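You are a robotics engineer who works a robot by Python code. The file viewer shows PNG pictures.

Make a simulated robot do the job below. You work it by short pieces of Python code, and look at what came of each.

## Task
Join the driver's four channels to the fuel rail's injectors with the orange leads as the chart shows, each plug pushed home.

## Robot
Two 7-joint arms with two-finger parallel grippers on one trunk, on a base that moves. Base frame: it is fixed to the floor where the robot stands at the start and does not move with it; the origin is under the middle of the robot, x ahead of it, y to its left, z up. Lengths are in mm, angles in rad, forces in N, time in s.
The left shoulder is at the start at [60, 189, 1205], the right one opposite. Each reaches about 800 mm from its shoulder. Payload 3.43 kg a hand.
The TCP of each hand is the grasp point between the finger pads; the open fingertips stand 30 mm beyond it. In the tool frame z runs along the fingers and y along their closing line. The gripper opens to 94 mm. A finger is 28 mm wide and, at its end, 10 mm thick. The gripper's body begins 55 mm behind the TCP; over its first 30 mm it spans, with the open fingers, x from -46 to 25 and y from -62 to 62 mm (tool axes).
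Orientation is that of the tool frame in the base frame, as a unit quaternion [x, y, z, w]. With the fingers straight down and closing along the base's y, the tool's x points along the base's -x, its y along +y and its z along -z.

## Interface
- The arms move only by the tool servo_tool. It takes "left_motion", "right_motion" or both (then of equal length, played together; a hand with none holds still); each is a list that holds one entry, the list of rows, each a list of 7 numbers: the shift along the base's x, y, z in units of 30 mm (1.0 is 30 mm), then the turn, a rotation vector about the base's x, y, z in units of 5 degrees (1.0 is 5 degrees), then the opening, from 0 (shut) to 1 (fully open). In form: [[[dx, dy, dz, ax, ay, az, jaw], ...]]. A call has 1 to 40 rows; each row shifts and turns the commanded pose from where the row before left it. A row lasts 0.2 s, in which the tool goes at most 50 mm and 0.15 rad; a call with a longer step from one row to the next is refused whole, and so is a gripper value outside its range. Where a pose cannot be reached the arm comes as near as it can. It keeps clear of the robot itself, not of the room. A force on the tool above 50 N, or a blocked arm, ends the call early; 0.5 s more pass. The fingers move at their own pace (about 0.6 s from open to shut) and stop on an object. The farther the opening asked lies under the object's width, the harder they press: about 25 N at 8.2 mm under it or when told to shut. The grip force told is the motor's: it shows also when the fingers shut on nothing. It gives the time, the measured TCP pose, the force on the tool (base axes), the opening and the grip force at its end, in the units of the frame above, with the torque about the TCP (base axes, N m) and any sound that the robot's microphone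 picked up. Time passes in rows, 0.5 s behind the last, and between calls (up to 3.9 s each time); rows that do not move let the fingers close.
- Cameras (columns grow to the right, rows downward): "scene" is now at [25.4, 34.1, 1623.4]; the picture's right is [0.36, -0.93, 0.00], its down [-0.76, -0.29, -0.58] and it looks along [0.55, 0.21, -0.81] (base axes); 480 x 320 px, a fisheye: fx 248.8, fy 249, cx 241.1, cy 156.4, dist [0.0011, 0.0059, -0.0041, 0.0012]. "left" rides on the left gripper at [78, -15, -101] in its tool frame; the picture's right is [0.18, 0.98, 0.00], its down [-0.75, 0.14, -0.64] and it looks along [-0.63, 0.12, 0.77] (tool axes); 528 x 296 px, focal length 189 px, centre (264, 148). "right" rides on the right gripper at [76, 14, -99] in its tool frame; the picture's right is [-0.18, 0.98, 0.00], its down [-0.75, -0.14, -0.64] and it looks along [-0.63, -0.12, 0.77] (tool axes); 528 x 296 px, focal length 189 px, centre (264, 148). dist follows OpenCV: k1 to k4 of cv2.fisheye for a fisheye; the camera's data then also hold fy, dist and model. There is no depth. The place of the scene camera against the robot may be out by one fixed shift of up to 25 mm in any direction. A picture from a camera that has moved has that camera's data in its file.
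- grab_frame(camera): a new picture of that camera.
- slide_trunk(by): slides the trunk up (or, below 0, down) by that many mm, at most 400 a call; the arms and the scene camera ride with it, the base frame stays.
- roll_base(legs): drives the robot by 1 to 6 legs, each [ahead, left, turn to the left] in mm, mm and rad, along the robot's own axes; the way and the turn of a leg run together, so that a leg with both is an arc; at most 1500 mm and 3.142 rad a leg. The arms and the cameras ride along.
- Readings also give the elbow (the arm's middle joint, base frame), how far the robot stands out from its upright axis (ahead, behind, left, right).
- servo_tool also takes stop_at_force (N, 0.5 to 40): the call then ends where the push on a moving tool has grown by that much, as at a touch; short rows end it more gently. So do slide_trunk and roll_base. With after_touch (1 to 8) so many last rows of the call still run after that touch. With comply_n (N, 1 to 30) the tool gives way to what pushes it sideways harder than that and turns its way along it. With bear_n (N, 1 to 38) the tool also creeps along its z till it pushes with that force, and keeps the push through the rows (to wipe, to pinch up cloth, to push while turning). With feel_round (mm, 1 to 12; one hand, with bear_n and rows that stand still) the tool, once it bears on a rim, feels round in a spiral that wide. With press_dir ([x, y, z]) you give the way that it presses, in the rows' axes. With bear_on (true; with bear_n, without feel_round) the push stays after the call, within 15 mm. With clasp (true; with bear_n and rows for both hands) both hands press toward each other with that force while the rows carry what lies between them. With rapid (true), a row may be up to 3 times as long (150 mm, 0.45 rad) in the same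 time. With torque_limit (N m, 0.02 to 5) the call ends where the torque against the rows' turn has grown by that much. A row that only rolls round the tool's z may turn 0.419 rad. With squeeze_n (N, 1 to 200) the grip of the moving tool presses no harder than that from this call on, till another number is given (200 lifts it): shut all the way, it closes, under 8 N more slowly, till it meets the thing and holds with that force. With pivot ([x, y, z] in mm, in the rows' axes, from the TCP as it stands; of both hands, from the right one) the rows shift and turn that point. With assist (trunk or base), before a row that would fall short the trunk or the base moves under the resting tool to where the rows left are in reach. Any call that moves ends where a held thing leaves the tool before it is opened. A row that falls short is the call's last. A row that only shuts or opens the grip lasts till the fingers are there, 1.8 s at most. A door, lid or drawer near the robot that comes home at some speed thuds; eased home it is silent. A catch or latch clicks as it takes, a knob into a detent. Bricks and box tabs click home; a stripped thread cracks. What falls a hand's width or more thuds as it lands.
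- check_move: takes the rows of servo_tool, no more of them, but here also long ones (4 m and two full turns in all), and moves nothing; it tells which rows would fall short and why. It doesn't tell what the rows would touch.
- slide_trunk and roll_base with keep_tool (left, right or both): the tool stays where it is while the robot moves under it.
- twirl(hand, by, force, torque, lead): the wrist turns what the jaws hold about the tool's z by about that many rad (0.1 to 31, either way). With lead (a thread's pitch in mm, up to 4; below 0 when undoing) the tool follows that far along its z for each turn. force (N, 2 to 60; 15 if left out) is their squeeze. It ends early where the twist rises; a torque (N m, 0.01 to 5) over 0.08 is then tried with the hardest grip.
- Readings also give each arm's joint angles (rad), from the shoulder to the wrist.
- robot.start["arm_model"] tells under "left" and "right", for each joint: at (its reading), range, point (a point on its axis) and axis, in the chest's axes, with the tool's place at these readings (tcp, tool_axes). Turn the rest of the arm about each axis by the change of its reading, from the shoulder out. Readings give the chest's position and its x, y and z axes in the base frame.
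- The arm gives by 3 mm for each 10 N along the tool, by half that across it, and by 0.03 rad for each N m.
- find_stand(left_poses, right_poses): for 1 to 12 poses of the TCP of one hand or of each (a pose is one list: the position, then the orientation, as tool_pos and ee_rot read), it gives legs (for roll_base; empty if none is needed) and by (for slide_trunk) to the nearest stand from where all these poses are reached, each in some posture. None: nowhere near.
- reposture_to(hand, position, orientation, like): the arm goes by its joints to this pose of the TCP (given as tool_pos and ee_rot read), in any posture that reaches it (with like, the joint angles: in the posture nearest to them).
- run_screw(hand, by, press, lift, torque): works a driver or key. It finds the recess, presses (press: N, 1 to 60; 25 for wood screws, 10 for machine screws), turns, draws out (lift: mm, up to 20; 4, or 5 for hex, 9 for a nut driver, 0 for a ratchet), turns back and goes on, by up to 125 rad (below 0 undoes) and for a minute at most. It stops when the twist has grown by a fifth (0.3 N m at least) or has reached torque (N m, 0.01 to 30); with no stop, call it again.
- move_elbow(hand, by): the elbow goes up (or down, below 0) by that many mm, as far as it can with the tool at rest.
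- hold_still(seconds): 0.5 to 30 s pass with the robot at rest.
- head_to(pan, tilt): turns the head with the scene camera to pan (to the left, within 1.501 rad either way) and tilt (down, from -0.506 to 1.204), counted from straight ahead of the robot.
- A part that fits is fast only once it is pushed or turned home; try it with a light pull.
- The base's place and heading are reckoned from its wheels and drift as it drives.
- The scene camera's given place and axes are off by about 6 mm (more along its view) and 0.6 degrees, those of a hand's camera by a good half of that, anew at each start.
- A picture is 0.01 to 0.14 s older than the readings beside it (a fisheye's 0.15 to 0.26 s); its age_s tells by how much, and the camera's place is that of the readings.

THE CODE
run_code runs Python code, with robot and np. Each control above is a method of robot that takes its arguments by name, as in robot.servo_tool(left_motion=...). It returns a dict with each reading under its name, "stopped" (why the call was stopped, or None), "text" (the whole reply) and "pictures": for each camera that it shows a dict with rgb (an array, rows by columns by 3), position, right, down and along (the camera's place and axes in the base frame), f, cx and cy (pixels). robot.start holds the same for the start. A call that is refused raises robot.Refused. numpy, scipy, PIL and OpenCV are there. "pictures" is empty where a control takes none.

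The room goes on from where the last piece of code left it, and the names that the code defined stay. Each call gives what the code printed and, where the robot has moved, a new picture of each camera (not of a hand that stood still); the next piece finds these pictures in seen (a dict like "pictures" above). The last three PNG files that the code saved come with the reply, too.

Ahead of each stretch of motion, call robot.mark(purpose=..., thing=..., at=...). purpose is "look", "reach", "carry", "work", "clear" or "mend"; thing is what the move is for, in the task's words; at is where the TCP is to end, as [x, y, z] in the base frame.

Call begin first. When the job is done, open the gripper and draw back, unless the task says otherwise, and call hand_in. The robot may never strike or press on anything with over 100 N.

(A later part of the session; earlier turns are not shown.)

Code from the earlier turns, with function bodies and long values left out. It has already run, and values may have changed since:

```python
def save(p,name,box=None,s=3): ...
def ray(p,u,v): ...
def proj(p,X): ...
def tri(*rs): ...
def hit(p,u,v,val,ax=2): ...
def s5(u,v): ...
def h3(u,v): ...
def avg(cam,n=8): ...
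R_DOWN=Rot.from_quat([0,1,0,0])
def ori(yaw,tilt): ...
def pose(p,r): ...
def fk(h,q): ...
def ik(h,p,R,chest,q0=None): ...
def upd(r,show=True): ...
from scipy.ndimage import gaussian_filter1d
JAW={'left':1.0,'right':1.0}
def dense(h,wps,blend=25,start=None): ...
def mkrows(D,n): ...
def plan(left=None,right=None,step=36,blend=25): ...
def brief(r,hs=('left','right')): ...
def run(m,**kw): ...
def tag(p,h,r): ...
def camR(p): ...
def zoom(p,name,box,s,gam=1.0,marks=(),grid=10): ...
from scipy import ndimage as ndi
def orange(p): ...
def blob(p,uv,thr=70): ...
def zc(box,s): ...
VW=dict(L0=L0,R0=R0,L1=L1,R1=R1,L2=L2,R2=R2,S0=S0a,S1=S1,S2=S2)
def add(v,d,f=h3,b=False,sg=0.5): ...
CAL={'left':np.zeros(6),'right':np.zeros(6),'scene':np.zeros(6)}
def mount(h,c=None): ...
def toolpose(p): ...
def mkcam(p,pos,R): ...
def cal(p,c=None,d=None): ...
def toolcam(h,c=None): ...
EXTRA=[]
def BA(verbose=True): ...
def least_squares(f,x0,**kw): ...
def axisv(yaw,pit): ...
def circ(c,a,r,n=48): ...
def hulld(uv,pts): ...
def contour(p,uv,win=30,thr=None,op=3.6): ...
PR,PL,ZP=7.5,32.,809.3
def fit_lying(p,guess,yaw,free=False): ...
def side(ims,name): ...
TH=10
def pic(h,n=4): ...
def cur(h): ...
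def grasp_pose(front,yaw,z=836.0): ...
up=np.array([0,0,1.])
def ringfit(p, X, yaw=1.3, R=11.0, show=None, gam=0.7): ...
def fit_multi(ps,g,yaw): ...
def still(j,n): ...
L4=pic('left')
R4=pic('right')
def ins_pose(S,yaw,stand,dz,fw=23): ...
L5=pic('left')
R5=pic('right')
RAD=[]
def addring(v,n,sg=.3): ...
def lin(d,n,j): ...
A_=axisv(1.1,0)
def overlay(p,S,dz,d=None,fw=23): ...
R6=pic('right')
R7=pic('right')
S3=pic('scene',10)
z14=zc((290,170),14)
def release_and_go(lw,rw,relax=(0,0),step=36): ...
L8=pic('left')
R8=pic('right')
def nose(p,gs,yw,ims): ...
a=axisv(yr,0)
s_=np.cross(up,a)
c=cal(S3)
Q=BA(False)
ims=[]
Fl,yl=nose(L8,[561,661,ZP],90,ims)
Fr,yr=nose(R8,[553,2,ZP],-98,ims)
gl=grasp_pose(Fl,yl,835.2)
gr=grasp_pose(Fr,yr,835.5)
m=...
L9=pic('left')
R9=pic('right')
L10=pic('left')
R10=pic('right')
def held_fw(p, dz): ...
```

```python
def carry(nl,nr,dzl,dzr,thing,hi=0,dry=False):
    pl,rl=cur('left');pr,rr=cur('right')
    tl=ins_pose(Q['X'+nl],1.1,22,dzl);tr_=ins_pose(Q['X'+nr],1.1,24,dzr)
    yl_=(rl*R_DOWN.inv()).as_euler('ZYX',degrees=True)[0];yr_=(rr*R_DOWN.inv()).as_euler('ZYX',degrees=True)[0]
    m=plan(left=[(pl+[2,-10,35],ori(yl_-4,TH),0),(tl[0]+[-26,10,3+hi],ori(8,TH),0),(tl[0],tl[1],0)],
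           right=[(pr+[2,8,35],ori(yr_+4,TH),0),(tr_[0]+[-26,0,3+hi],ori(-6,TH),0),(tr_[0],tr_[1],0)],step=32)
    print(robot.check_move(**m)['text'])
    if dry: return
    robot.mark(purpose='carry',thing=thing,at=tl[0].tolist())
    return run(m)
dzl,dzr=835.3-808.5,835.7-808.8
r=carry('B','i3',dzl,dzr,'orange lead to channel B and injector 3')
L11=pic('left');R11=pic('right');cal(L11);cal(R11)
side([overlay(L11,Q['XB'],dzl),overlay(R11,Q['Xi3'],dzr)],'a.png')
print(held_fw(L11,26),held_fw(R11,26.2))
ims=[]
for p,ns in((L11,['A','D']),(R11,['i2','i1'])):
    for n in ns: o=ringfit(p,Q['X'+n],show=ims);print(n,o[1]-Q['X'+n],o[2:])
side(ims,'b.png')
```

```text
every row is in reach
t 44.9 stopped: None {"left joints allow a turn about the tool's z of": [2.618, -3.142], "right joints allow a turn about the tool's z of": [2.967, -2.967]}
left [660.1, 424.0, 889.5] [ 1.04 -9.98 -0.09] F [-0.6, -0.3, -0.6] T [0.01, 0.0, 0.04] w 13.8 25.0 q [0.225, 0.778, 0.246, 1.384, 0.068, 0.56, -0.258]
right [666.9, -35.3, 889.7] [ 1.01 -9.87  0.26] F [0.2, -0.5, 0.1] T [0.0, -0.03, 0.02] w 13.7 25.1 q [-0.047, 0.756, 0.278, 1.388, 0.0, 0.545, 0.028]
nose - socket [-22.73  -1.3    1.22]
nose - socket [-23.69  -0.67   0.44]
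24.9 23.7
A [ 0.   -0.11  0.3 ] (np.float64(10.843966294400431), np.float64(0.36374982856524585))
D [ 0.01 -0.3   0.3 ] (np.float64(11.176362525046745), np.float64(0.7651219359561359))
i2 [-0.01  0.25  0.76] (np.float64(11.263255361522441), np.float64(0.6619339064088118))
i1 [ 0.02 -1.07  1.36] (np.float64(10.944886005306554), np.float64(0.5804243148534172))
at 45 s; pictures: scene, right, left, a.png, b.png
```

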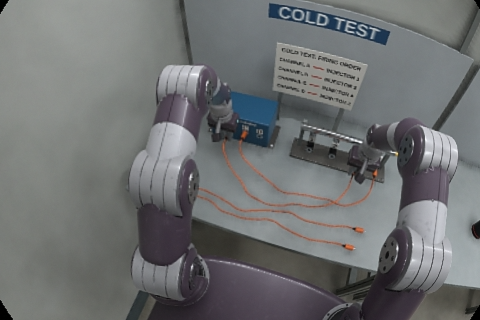

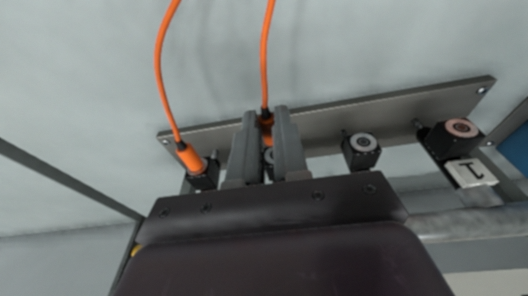

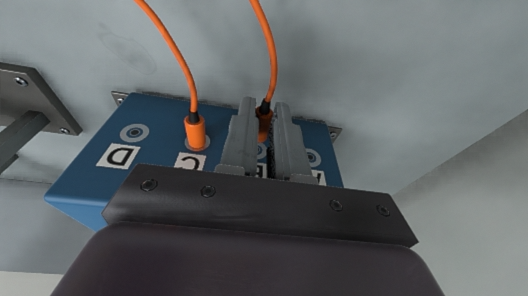

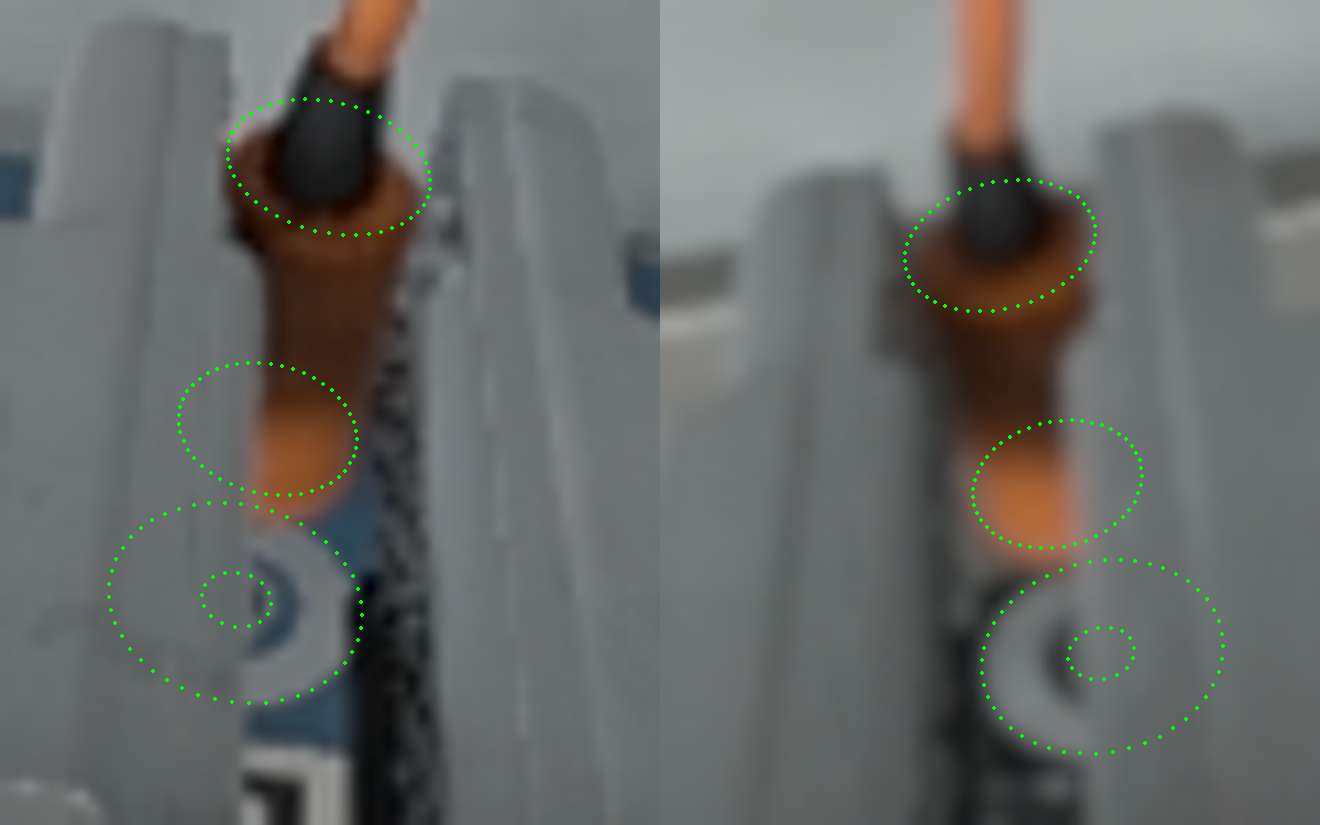

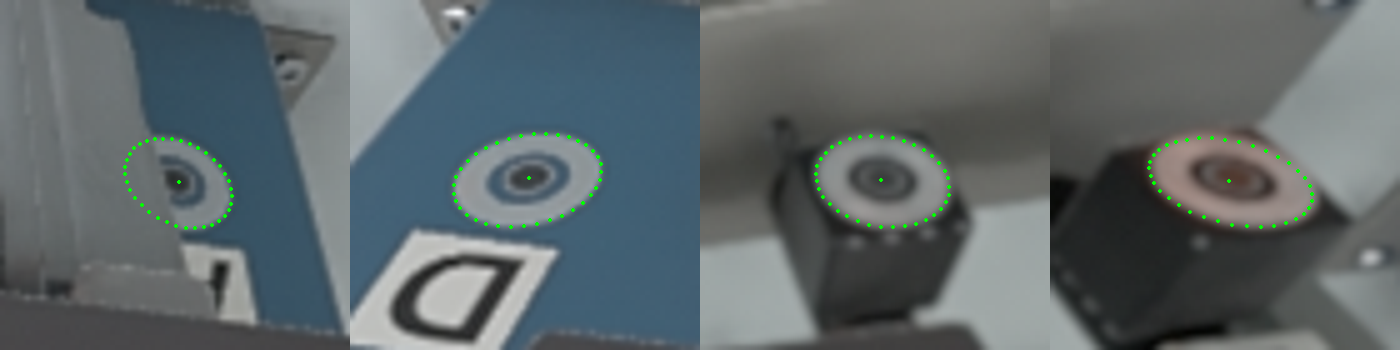

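```python
side([zoom(p,None,(250,90,280,150),14,.6) for p in(L4,L5,L10,L11)],'a.png')
side([zoom(p,None,(252,95,282,155),14,.6) for p in(R4,R5,R10,R11)],'b.png')
zoom(L11,'c.png',(160,90,240,180),11,.7,proj(cal(L11),np.vstack([circ(Q['XC'],A_,11),circ(Q['XC'],A_,7),circ(Q['XC']-28*A_,A_,7)])))
```

```text
at 45 s; pictures: a.png, b.png, c.png
```

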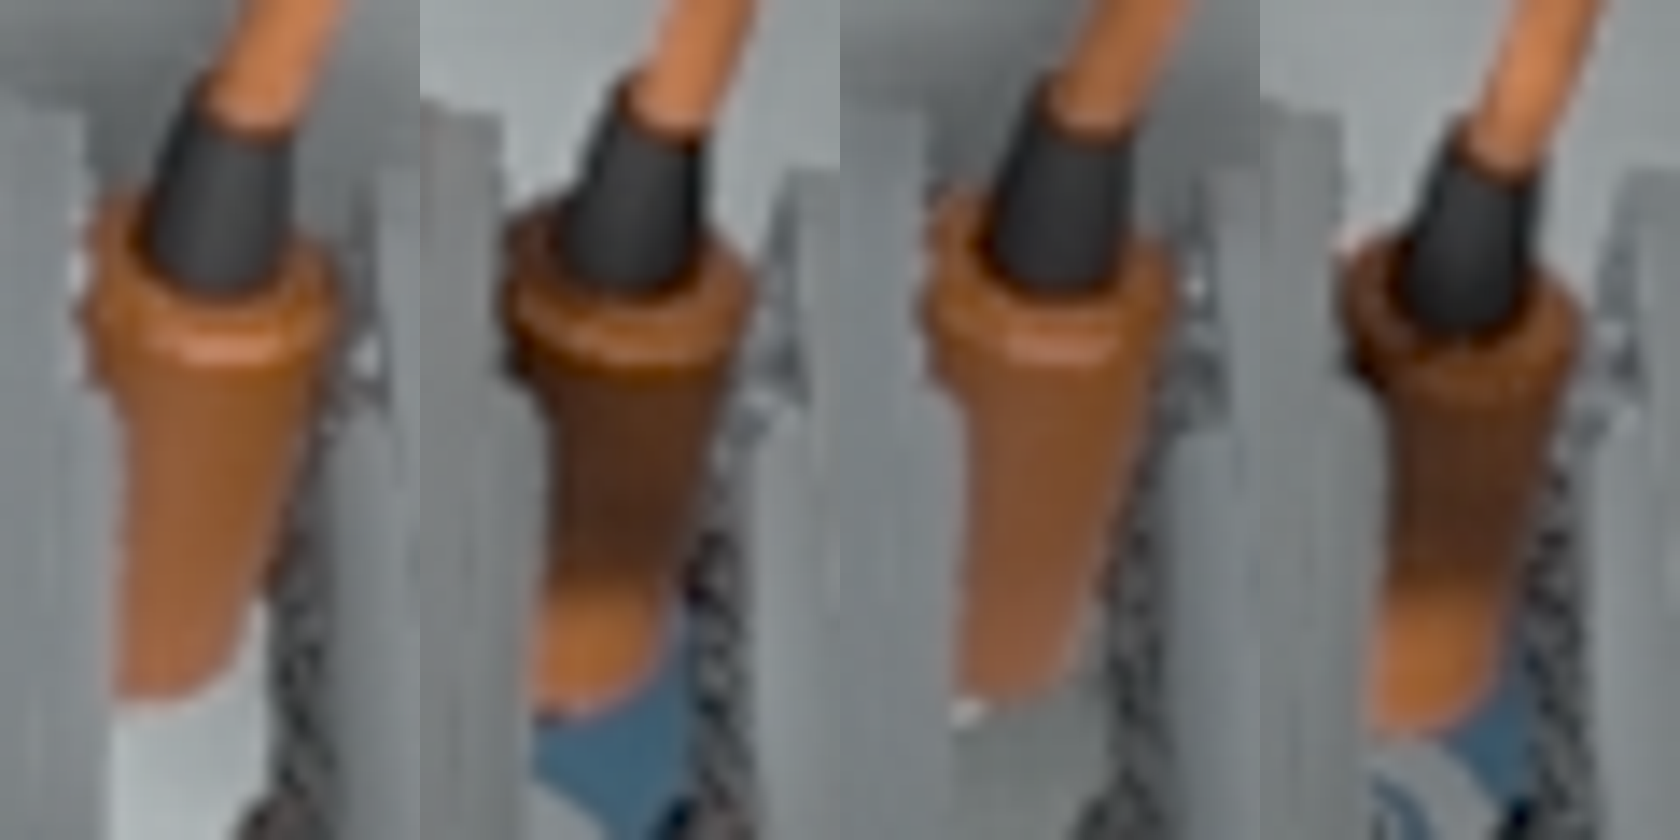

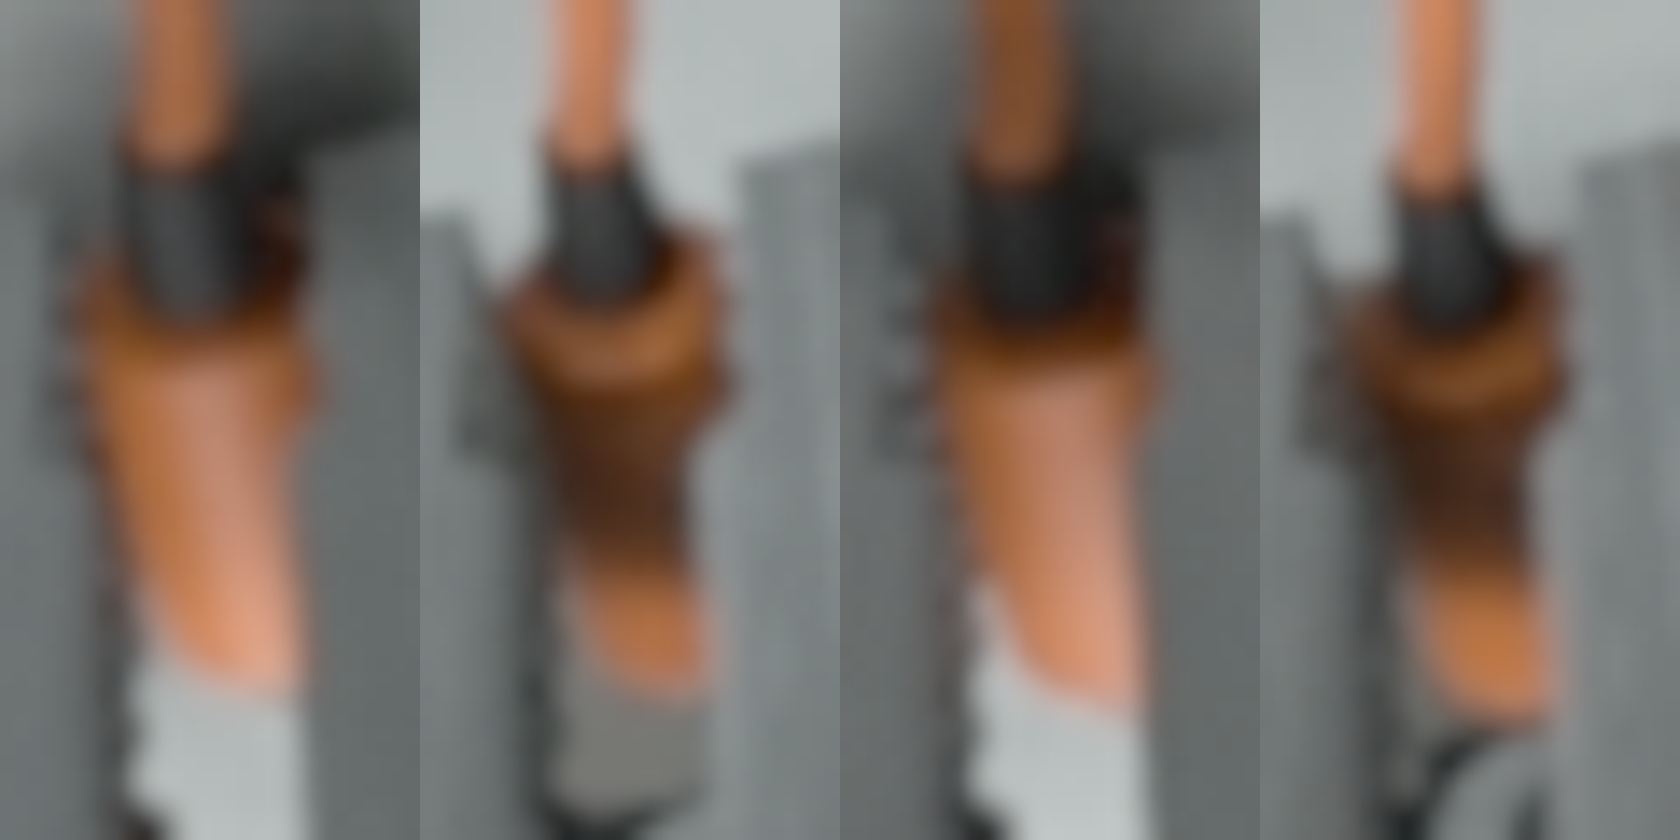

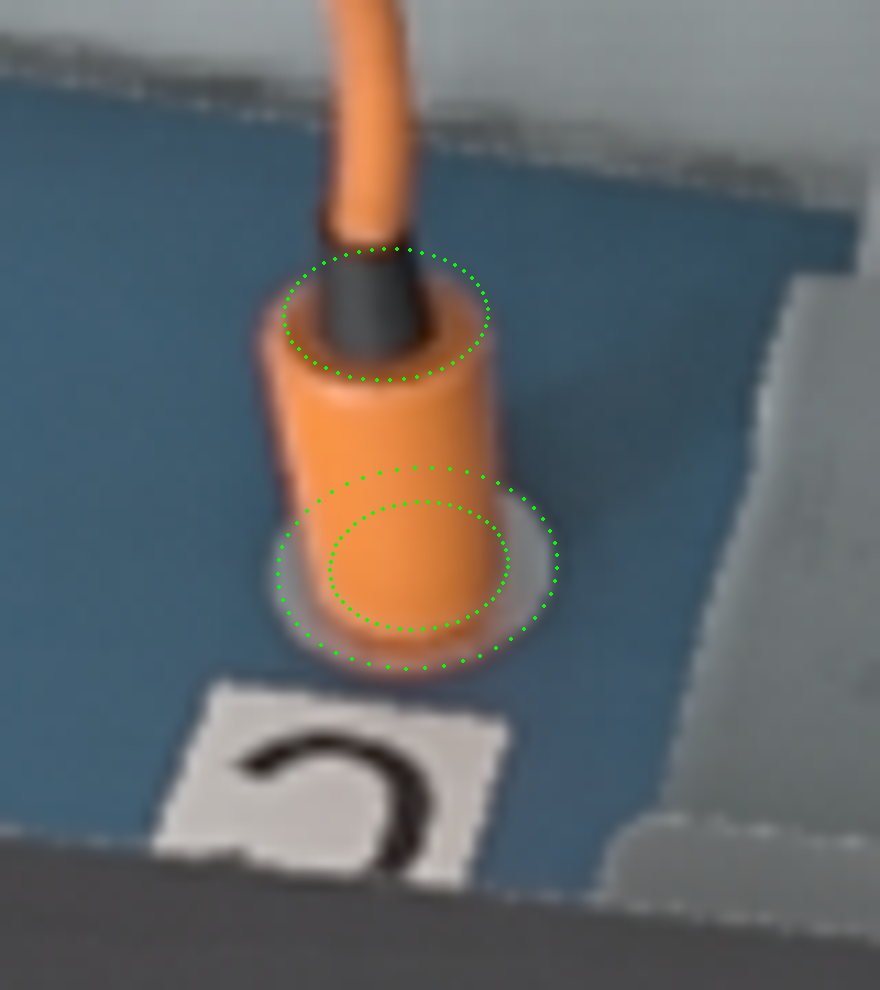

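```python
def push(h,seat,thing,t0=None,over=4.5):
    t,R=cur(h);t0=t if t0 is None else t0
    rv=np.degrees((ori(1.1,TH)*R.inv()).as_rotvec())/5
    rows=[list(x) for x in lin(seat-12*A_-t0,3,0)]
    for x in rows: x[3:6]=(rv/3).tolist()
    rows+=lin((12+over)*A_,9,0)+still(0,2)[0]
    robot.mark(purpose='work',thing='plug into '+thing,at=seat.tolist())
    r=run({h+'_motion':[rows]},stop_at_force=20)
    print('off seat',cur(h)[0]-seat);return r
def tug(h,r,thing):
    F=np.array(r.get(h+'_mean force',r[h+'_contact_force']));p0=cur(h)[0];d=(F[0]-2.8)/2.7
    robot.mark(purpose='work',thing='light pull on the plug in '+thing,at=p0.tolist())
    r=run({h+'_motion':[lin(d*A_,2,0)+still(0,3)[0]]});print('moved',cur(h)[0]-p0);return r
seat=Q['XB']-25.8*A_+[0,-.2,0];seat[2]=888.6
r=push('left',seat,'channel B')
L12=pic('left');zoom(L12,'a.png',(170,85,340,180),8,.7)
```

```text
t 47.9 stopped: None {'left_mean force': [-11.3, -0.61, 3.89], 'right_mean force': [0.02, -0.07, -0.21], "left joints allow a turn about the tool's z of": [2.618, -3.142], 'heard': 'snap'}
left [680.1, 424.2, 887.3] [ 1.16 -9.4  -0.1 ] F [-12.3, -0.7, 4.9] T [-0.02, 0.23, 0.0] w 13.8 25.0 q [0.216, 0.867, 0.201, 1.271, 0.056, 0.644, -0.237]
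off seat [-0.07 -0.11 -0.57]
at 48 s; pictures: scene, left, a.png
```

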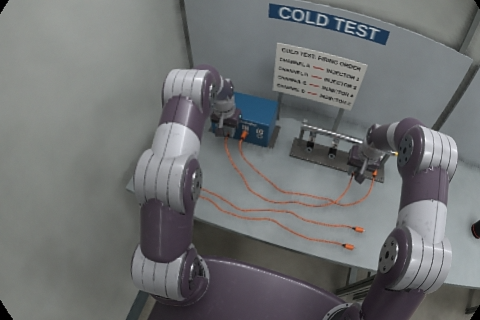

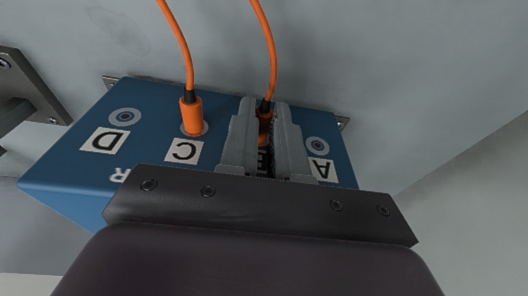

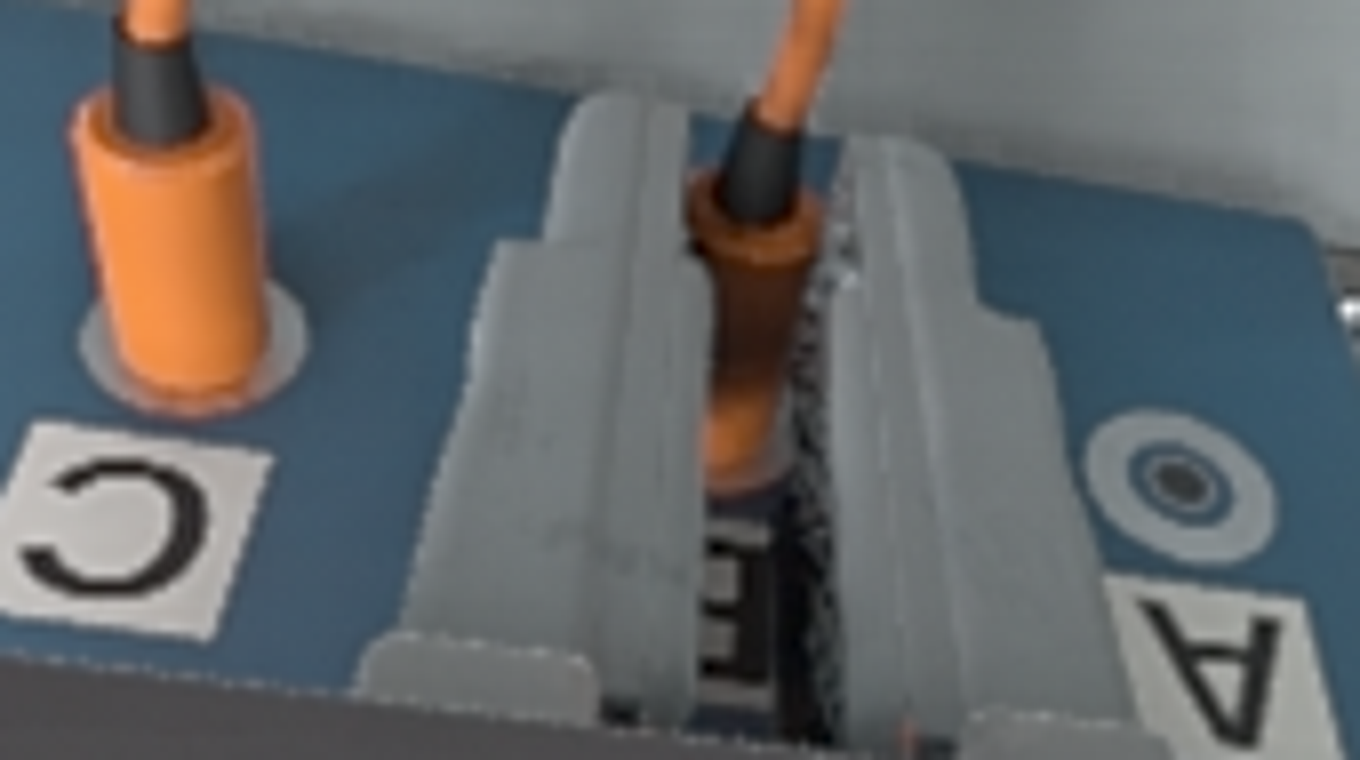

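```python
r=tug('left',r,'channel B')
seat=Q['Xi3']-26.6*A_+[0,.3,0];seat[2]=889.3
r=push('right',seat,'injector 3')
if r.get('heard')=='snap' and not r['stopped']: r=tug('right',r,'injector 3')
R12=pic('right');zoom(R12,'a.png',(140,85,340,190),7,.7)
S5=pic('scene',8);zoom(S5,'b.png',(140,100,440,270),5)
```

```text
t 49.0 stopped: None {'left_mean force': [-1.71, 0.39, 0.44], 'right_mean force': [-0.27, 0.33, 0.01], "left joints allow a turn about the tool's z of": [2.618, -3.142]}
left [679.8, 424.2, 887.1] [ 1.03 -9.87  0.03] F [0.1, 0.1, -0.3] T [0.03, 0.09, 0.02] w 13.8 24.7 q [0.216, 0.848, 0.209, 1.292, 0.059, 0.62, -0.241]
moved [-0.53 -0.09 -0.3 ]
t 52.2 stopped: None {'left_mean force': [2.57, -0.25, -0.74], 'right_mean force': [-12.29, -0.55, 2.54], "right joints allow a turn about the tool's z of": [2.967, -2.967]}
right [686.1, -34.9, 888.7] [ 1.25 -9.18  0.13] F [-11.5, 0.3, 1.8] T [0.01, 0.29, -0.01] w 13.8 25.1 q [-0.049, 0.843, 0.229, 1.272, -0.007, 0.637, 0.03]
off seat [-0.48 -0.52 -0.63]
at 52 s; pictures: scene, right, a.png, b.png
```

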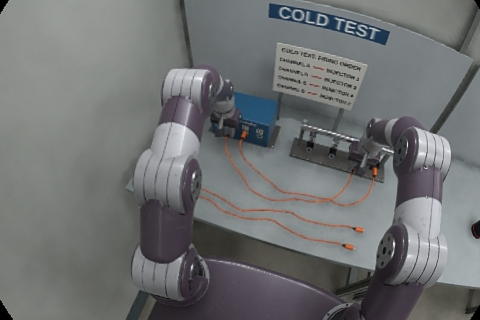

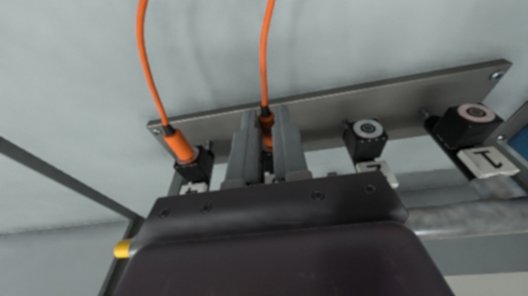

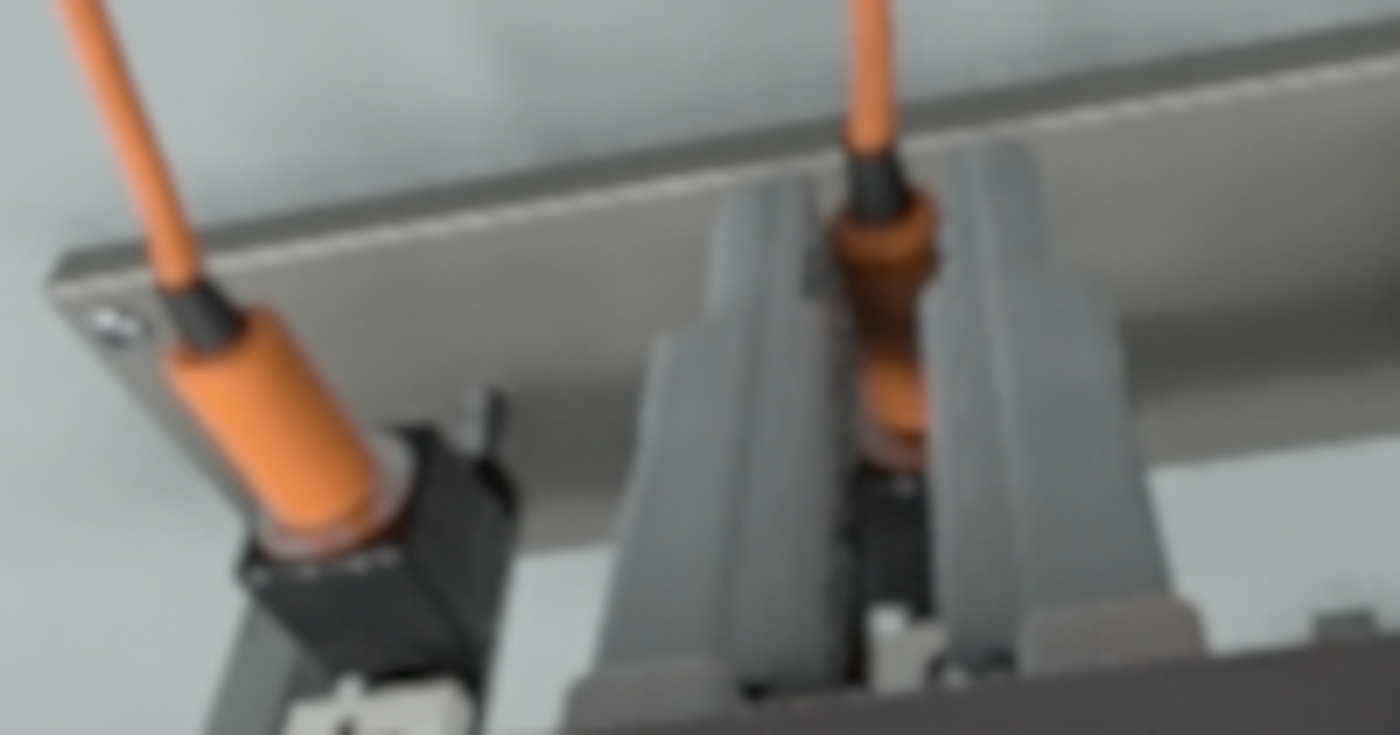

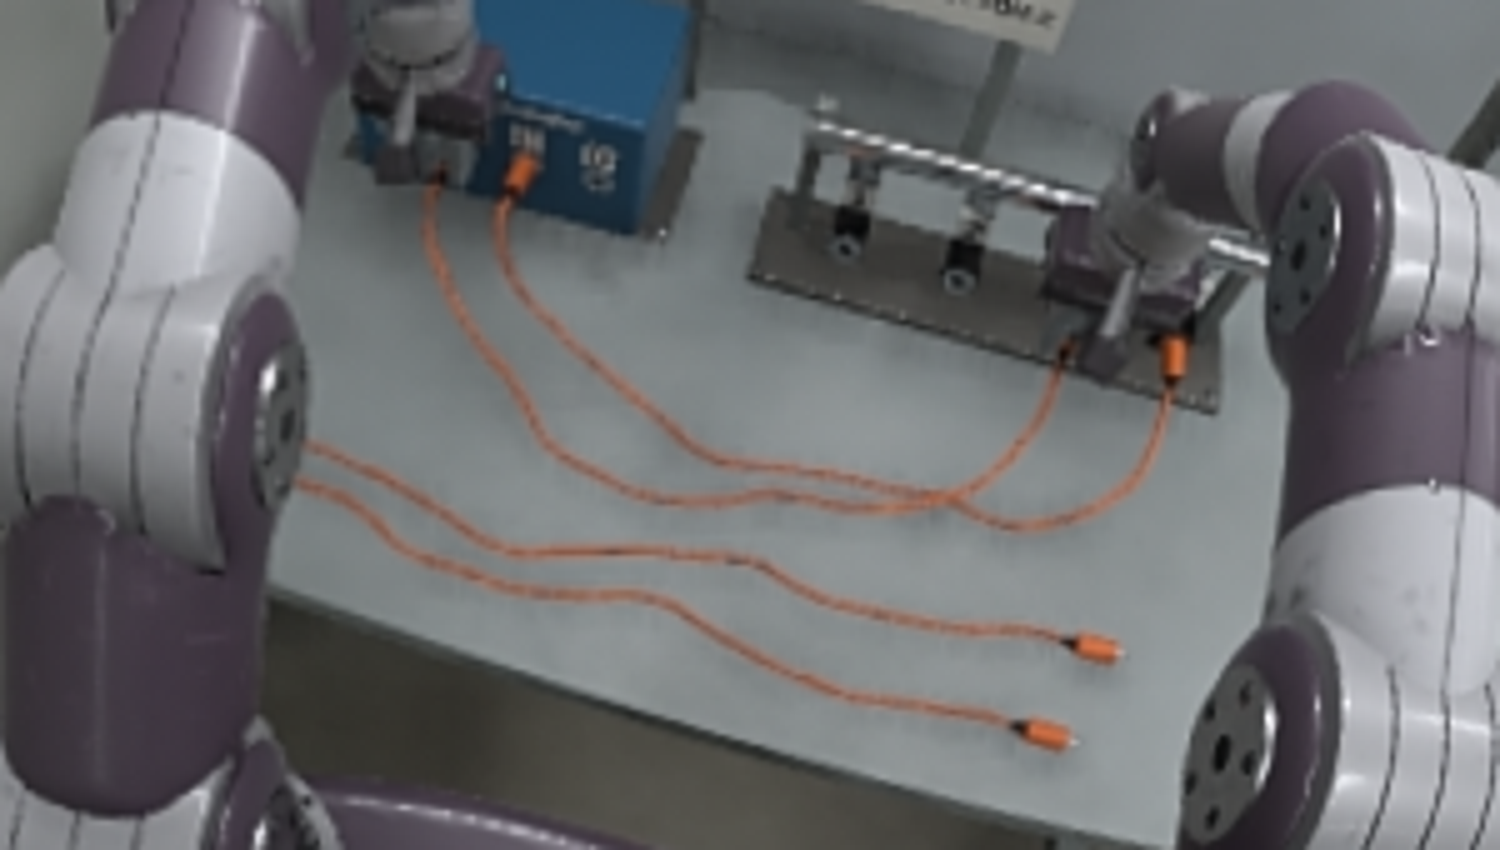

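```python
def tug(h,r,thing,want=3.3):
    F=np.array(r.get(h+'_mean force',r[h+'_contact_force']));p0=cur(h)[0];d=(F[0]-want)/2.6
    robot.mark(purpose='work',thing='light pull on the plug in '+thing,at=p0.tolist())
    r=run({h+'_motion':[lin(d*A_,1,0)+still(0,5)[0]]});print('moved',cur(h)[0]-p0);return r
r=tug('right',r,'injector 3')
R13=pic('right');side([zoom(p,None,(252,100,282,160),14,.6) for p in(R7,R6,R12,R13)],'a.png')
```

```text
t 53.4 stopped: None {'left_mean force': [-1.32, -0.06, 1.0], 'right_mean force': [3.14, -1.25, -0.88], "right joints allow a turn about the tool's z of": [2.967, -2.967]}
right [685.8, -34.8, 888.3] [  1.15 -10.1    0.01] F [3.6, -0.5, -1.7] T [0.01, -0.05, -0.06] w 13.8 25.1 q [-0.051, 0.822, 0.243, 1.299, -0.01, 0.602, 0.035]
moved [-0.58  0.14  0.1 ]
at 53 s; pictures: scene, a.png
```

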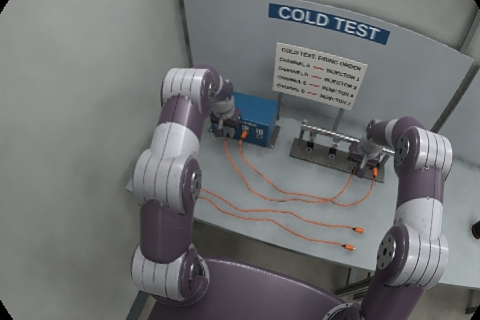

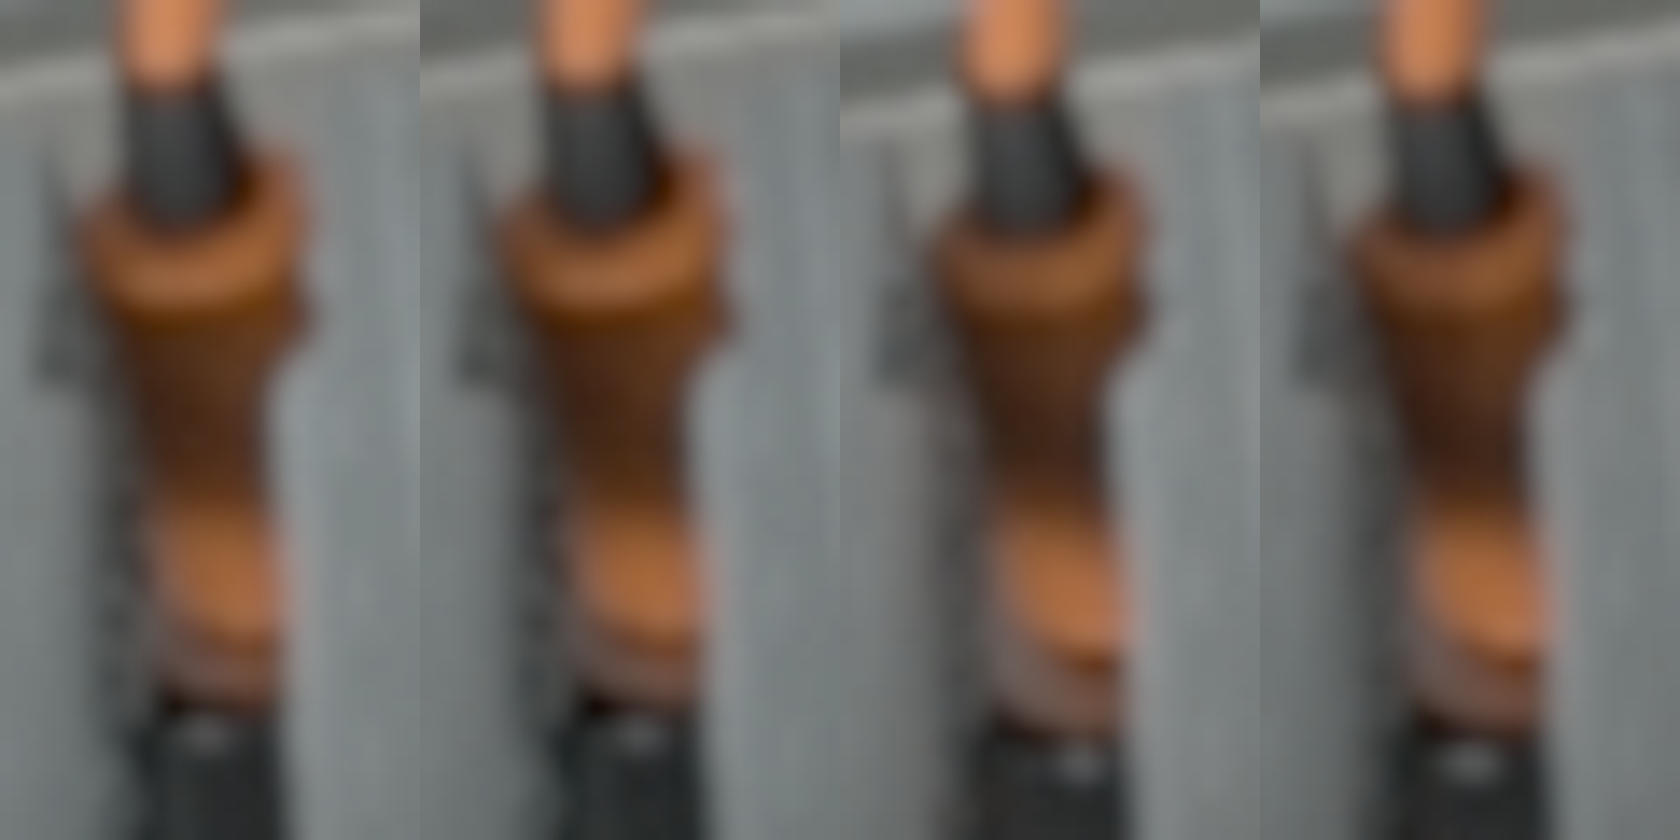

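```python
robot.mark(purpose='work',thing='plug home in injector 3',at=[688.5,-35,888.8])
r=run(dict(right_motion=[lin(10*A_+[0,-.2,0],6,0)+still(0,4)[0]]),stop_at_force=30)
print(cur('right')[0])
R14=pic('right');side([zoom(p,None,(252,100,282,160),14,.6) for p in(R7,R12,R14)],'a.png')
```

```text
t 55.6 stopped: None {'left_mean force': [2.99, -0.47, -1.35], 'right_mean force': [-15.8, 1.22, 3.29], "right joints allow a turn about the tool's z of": [2.967, -2.967], 'heard': 'snap'}
right [690.2, -34.0, 889.1] [ 1.38 -8.72  0.01] F [-15.3, 1.3, 3.9] T [0.05, 0.39, 0.0] w 13.8 25.3 q [-0.047, 0.859, 0.218, 1.25, -0.003, 0.66, 0.023]
[690.5  -34.3  889.27]
at 56 s; pictures: scene, right, a.png
```

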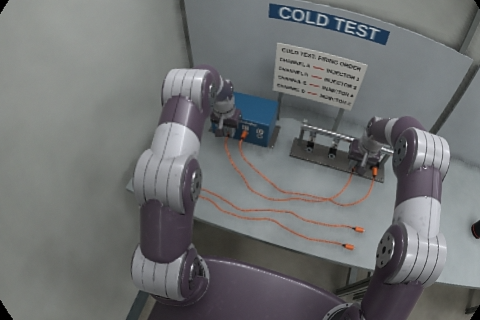

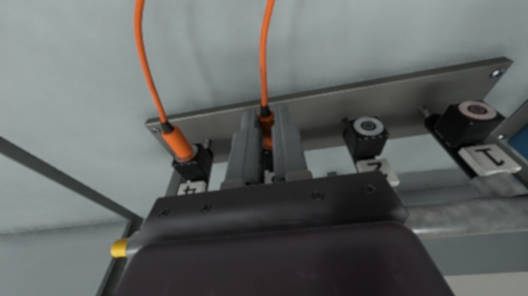

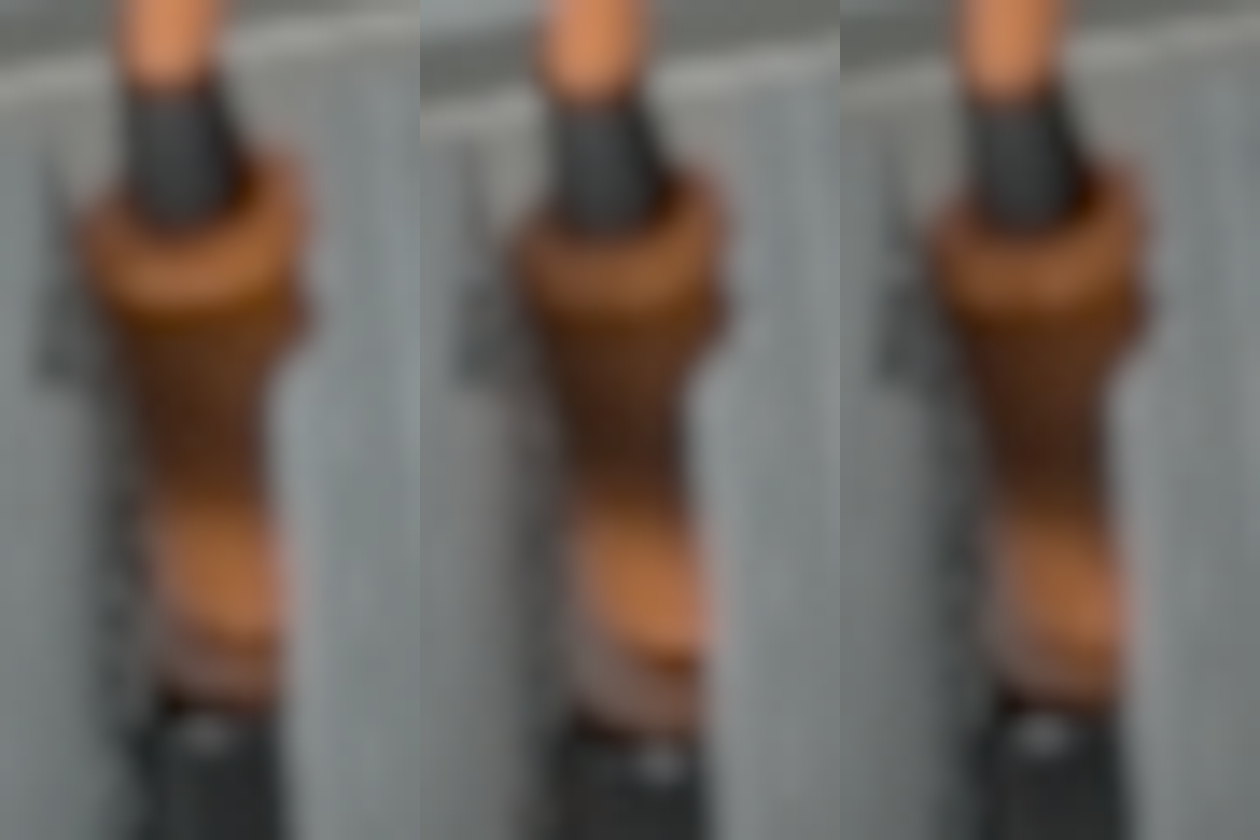

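```python
def release_and_go(lw,rw,relax=(0,0),step=36):
    M={}
    for h,w in(('left',lw),('right',rw)):
        p,R=cur(h);JAW[h]=26/94
        M[h]=[(p+[-10,0,32],R,26),(p+[-40,0,45],R,28)]+w
    m=plan(step=step,blend=20,**M)
    for h,rx in zip(('left','right'),relax):
        rows=m[h+'_motion'][0];n=len(rows)
        for row in rows: row[0]-=rx/30/n
        m[h+'_motion']=[lin([rx,0,0],1,0)+still(26/94,2)[0]+rows]
    return m
m=release_and_go([([467,536,878],ori(90,TH),30)],[([496,-80,878],ori(-90,TH),30)],relax=(0.6,-6))
print(robot.check_move(**m)['text'])
robot.mark(purpose='reach',thing='both plugs of the third orange lead',at=[467,536,878])
r=run(m)
L15=pic('left');R15=pic('right');S6=pic('scene',8)
ims=[];Fl,yl=nose(L15,[469,559,ZP],90,ims);Fr,yr=nose(R15,[496,-103,ZP],-90,ims);side(ims,'a.png')
zoom(S6,'b.png',(140,100,440,270),5)
```

```text
every row is in reach
t 60.9 stopped: None {"left joints allow a turn about the tool's z of": [4.538, -1.571], "right joints allow a turn about the tool's z of": [1.047, -5.061]}
left [466.5, 535.4, 878.7] [89.91 -9.82  0.09] F [-0.3, -1.2, -0.1] T [0.0, -0.02, 0.02] w 28.6 0.2 q [0.539, 0.384, 0.595, 1.738, -0.424, 0.363, 1.424]
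right [500.8, -79.0, 879.6] [-89.92 -11.04  -0.01] F [-0.2, -0.7, 0.2] T [0.01, 0.02, -0.01] w 28.5 0.0 q [-0.056, 0.351, 0.609, 1.796, -0.475, 0.436, 2.061]
nose [470.34 569.95 809.3 ] yaw 86.5 r 7.09
nose [ 497.65 -116.02  809.3 ] yaw -88.1 r 7.1
at 61 s; pictures: scene, right, left, a.png, b.png
```

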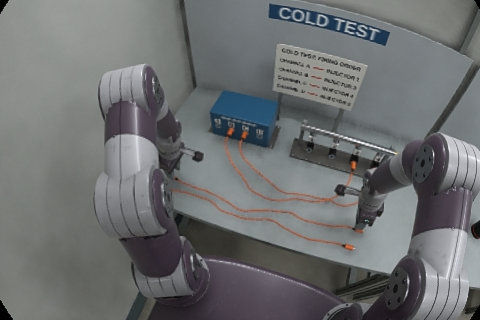

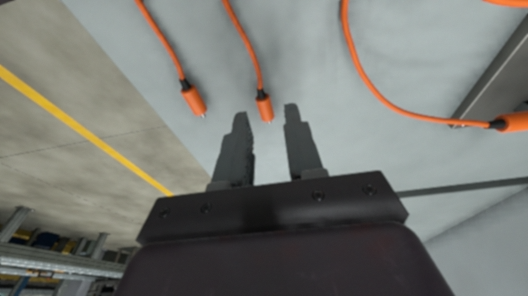

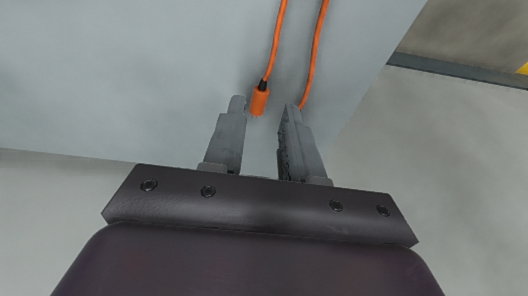

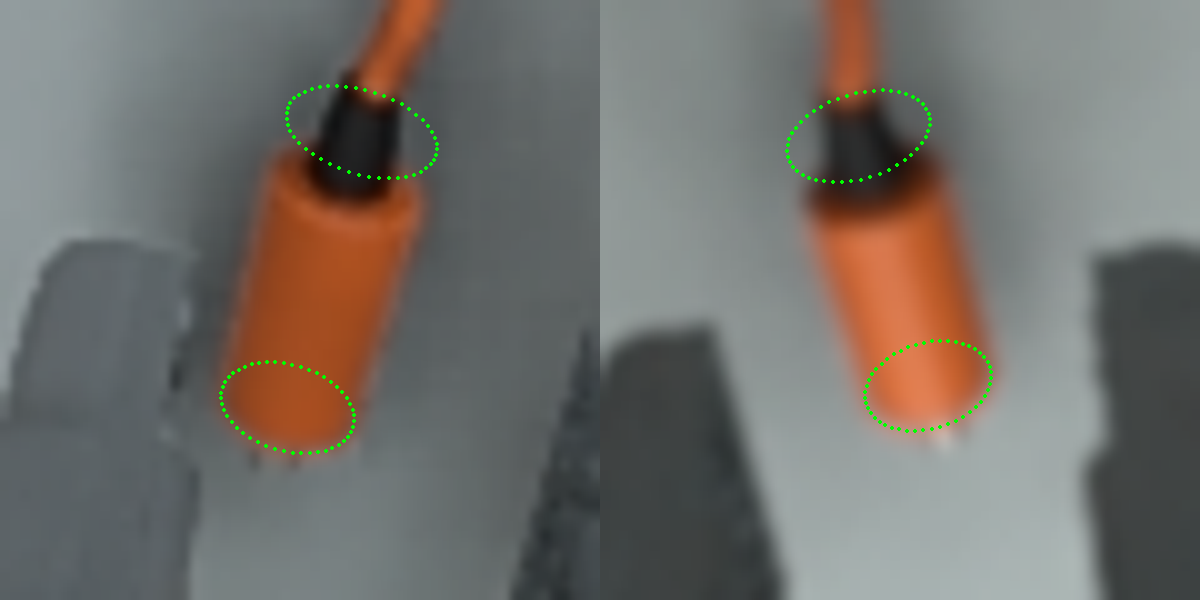

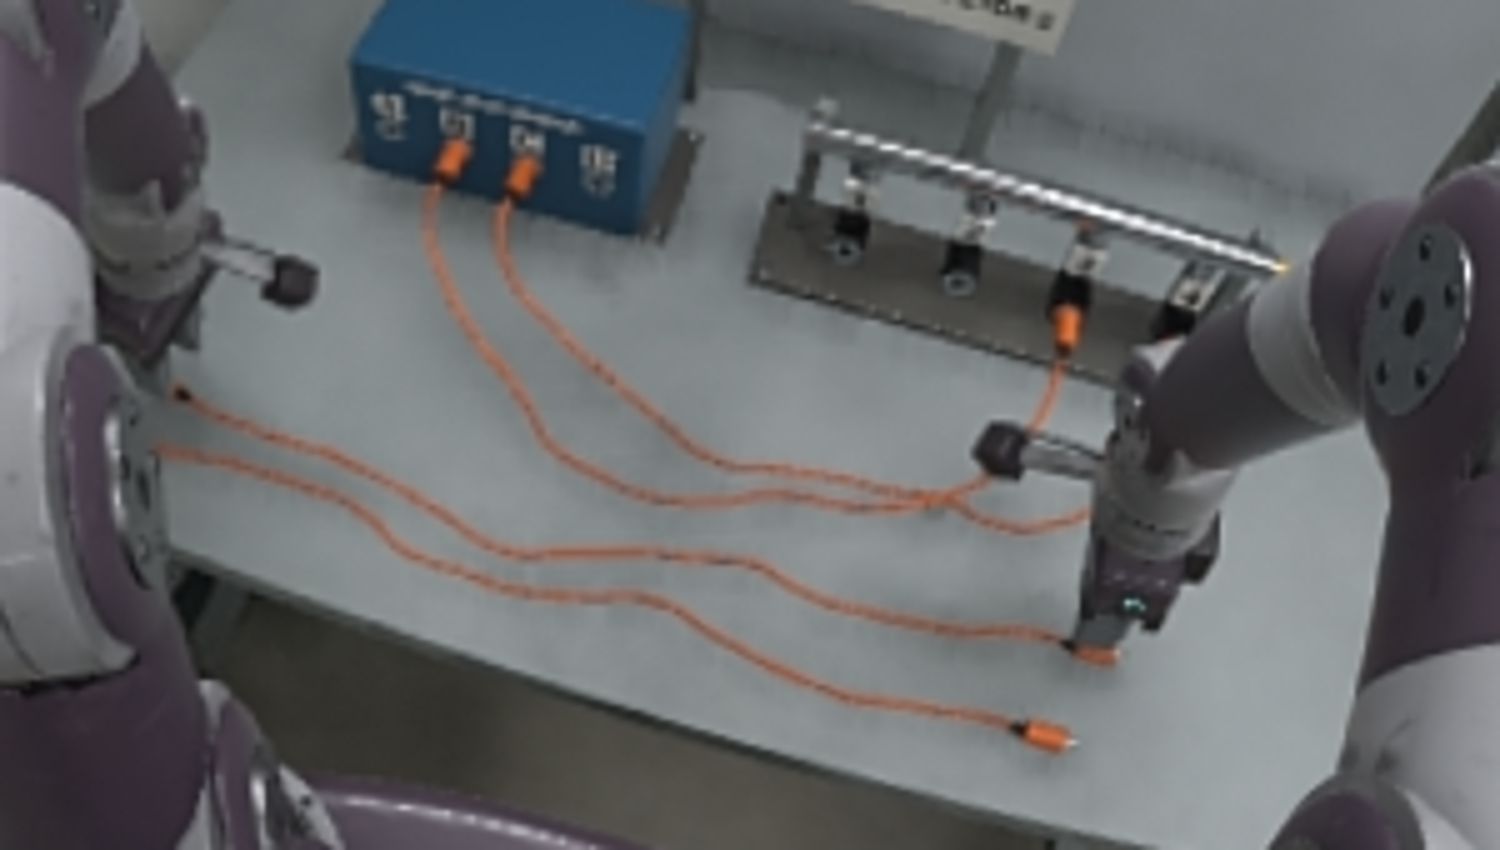

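```python
def grip(Fl,yl,Fr,yr,thing):
    gl=grasp_pose(Fl,yl,835.3);gr=grasp_pose(Fr,yr,835.6)
    m=plan(left=[(gl[0]+18*up,gl[1],28),(gl[0],None,26)],right=[(gr[0]+18*up,gr[1],28),(gr[0],None,26)],step=12,blend=12)
    print(robot.check_move(**m)['text'])
    for k in m: m[k]=[m[k][0]+still(26/94,1)[0]+still(0,2)[0]]
    robot.mark(purpose='reach',thing=thing,at=gl[0].tolist())
    r=run(m);a,b=pic('left'),pic('right')
    side([zoom(a,None,(220,60,320,170),8,.7),zoom(b,None,(215,60,315,170),8,.7)],'a.png')
    print(gl[0],toolpose(a)[0],gr[0],toolpose(b)[0],held_fw(a,26),held_fw(b,26.2));return a,b
L16,R16=grip(Fl,yl,Fr,yr,'both plugs of the third orange lead')
```

```text
every row is in reach
t 63.4 stopped: None {'left_mean force': [0.15, -0.17, -0.25], 'right_mean force': [-0.14, -0.01, 0.04], "left joints allow a turn about the tool's z of": [4.712, -1.745], "right joints allow a turn about the tool's z of": [1.047, -5.236]}
left [469.5, 548.2, 833.6] [86.43 -9.99 -0.09] F [1.3, 0.6, -0.6] T [0.02, -0.06, 0.0] w 13.5 25.1 q [0.571, 0.494, 0.66, 1.639, -0.527, 0.278, 1.443]
right [496.6, -92.6, 834.5] [-88.43 -10.05  -0.3 ] F [-0.4, -1.0, -0.6] T [0.04, -0.01, 0.01] w 13.8 25.1 q [-0.005, 0.435, 0.695, 1.731, -0.571, 0.33, 2.093]
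[468.91 547.   835.3 ] [469.46 547.89 834.34] [496.87 -93.03 835.6 ] [496.67 -92.85 834.59] 22.9 22.2
at 63 s; pictures: scene, right, left, a.png
```

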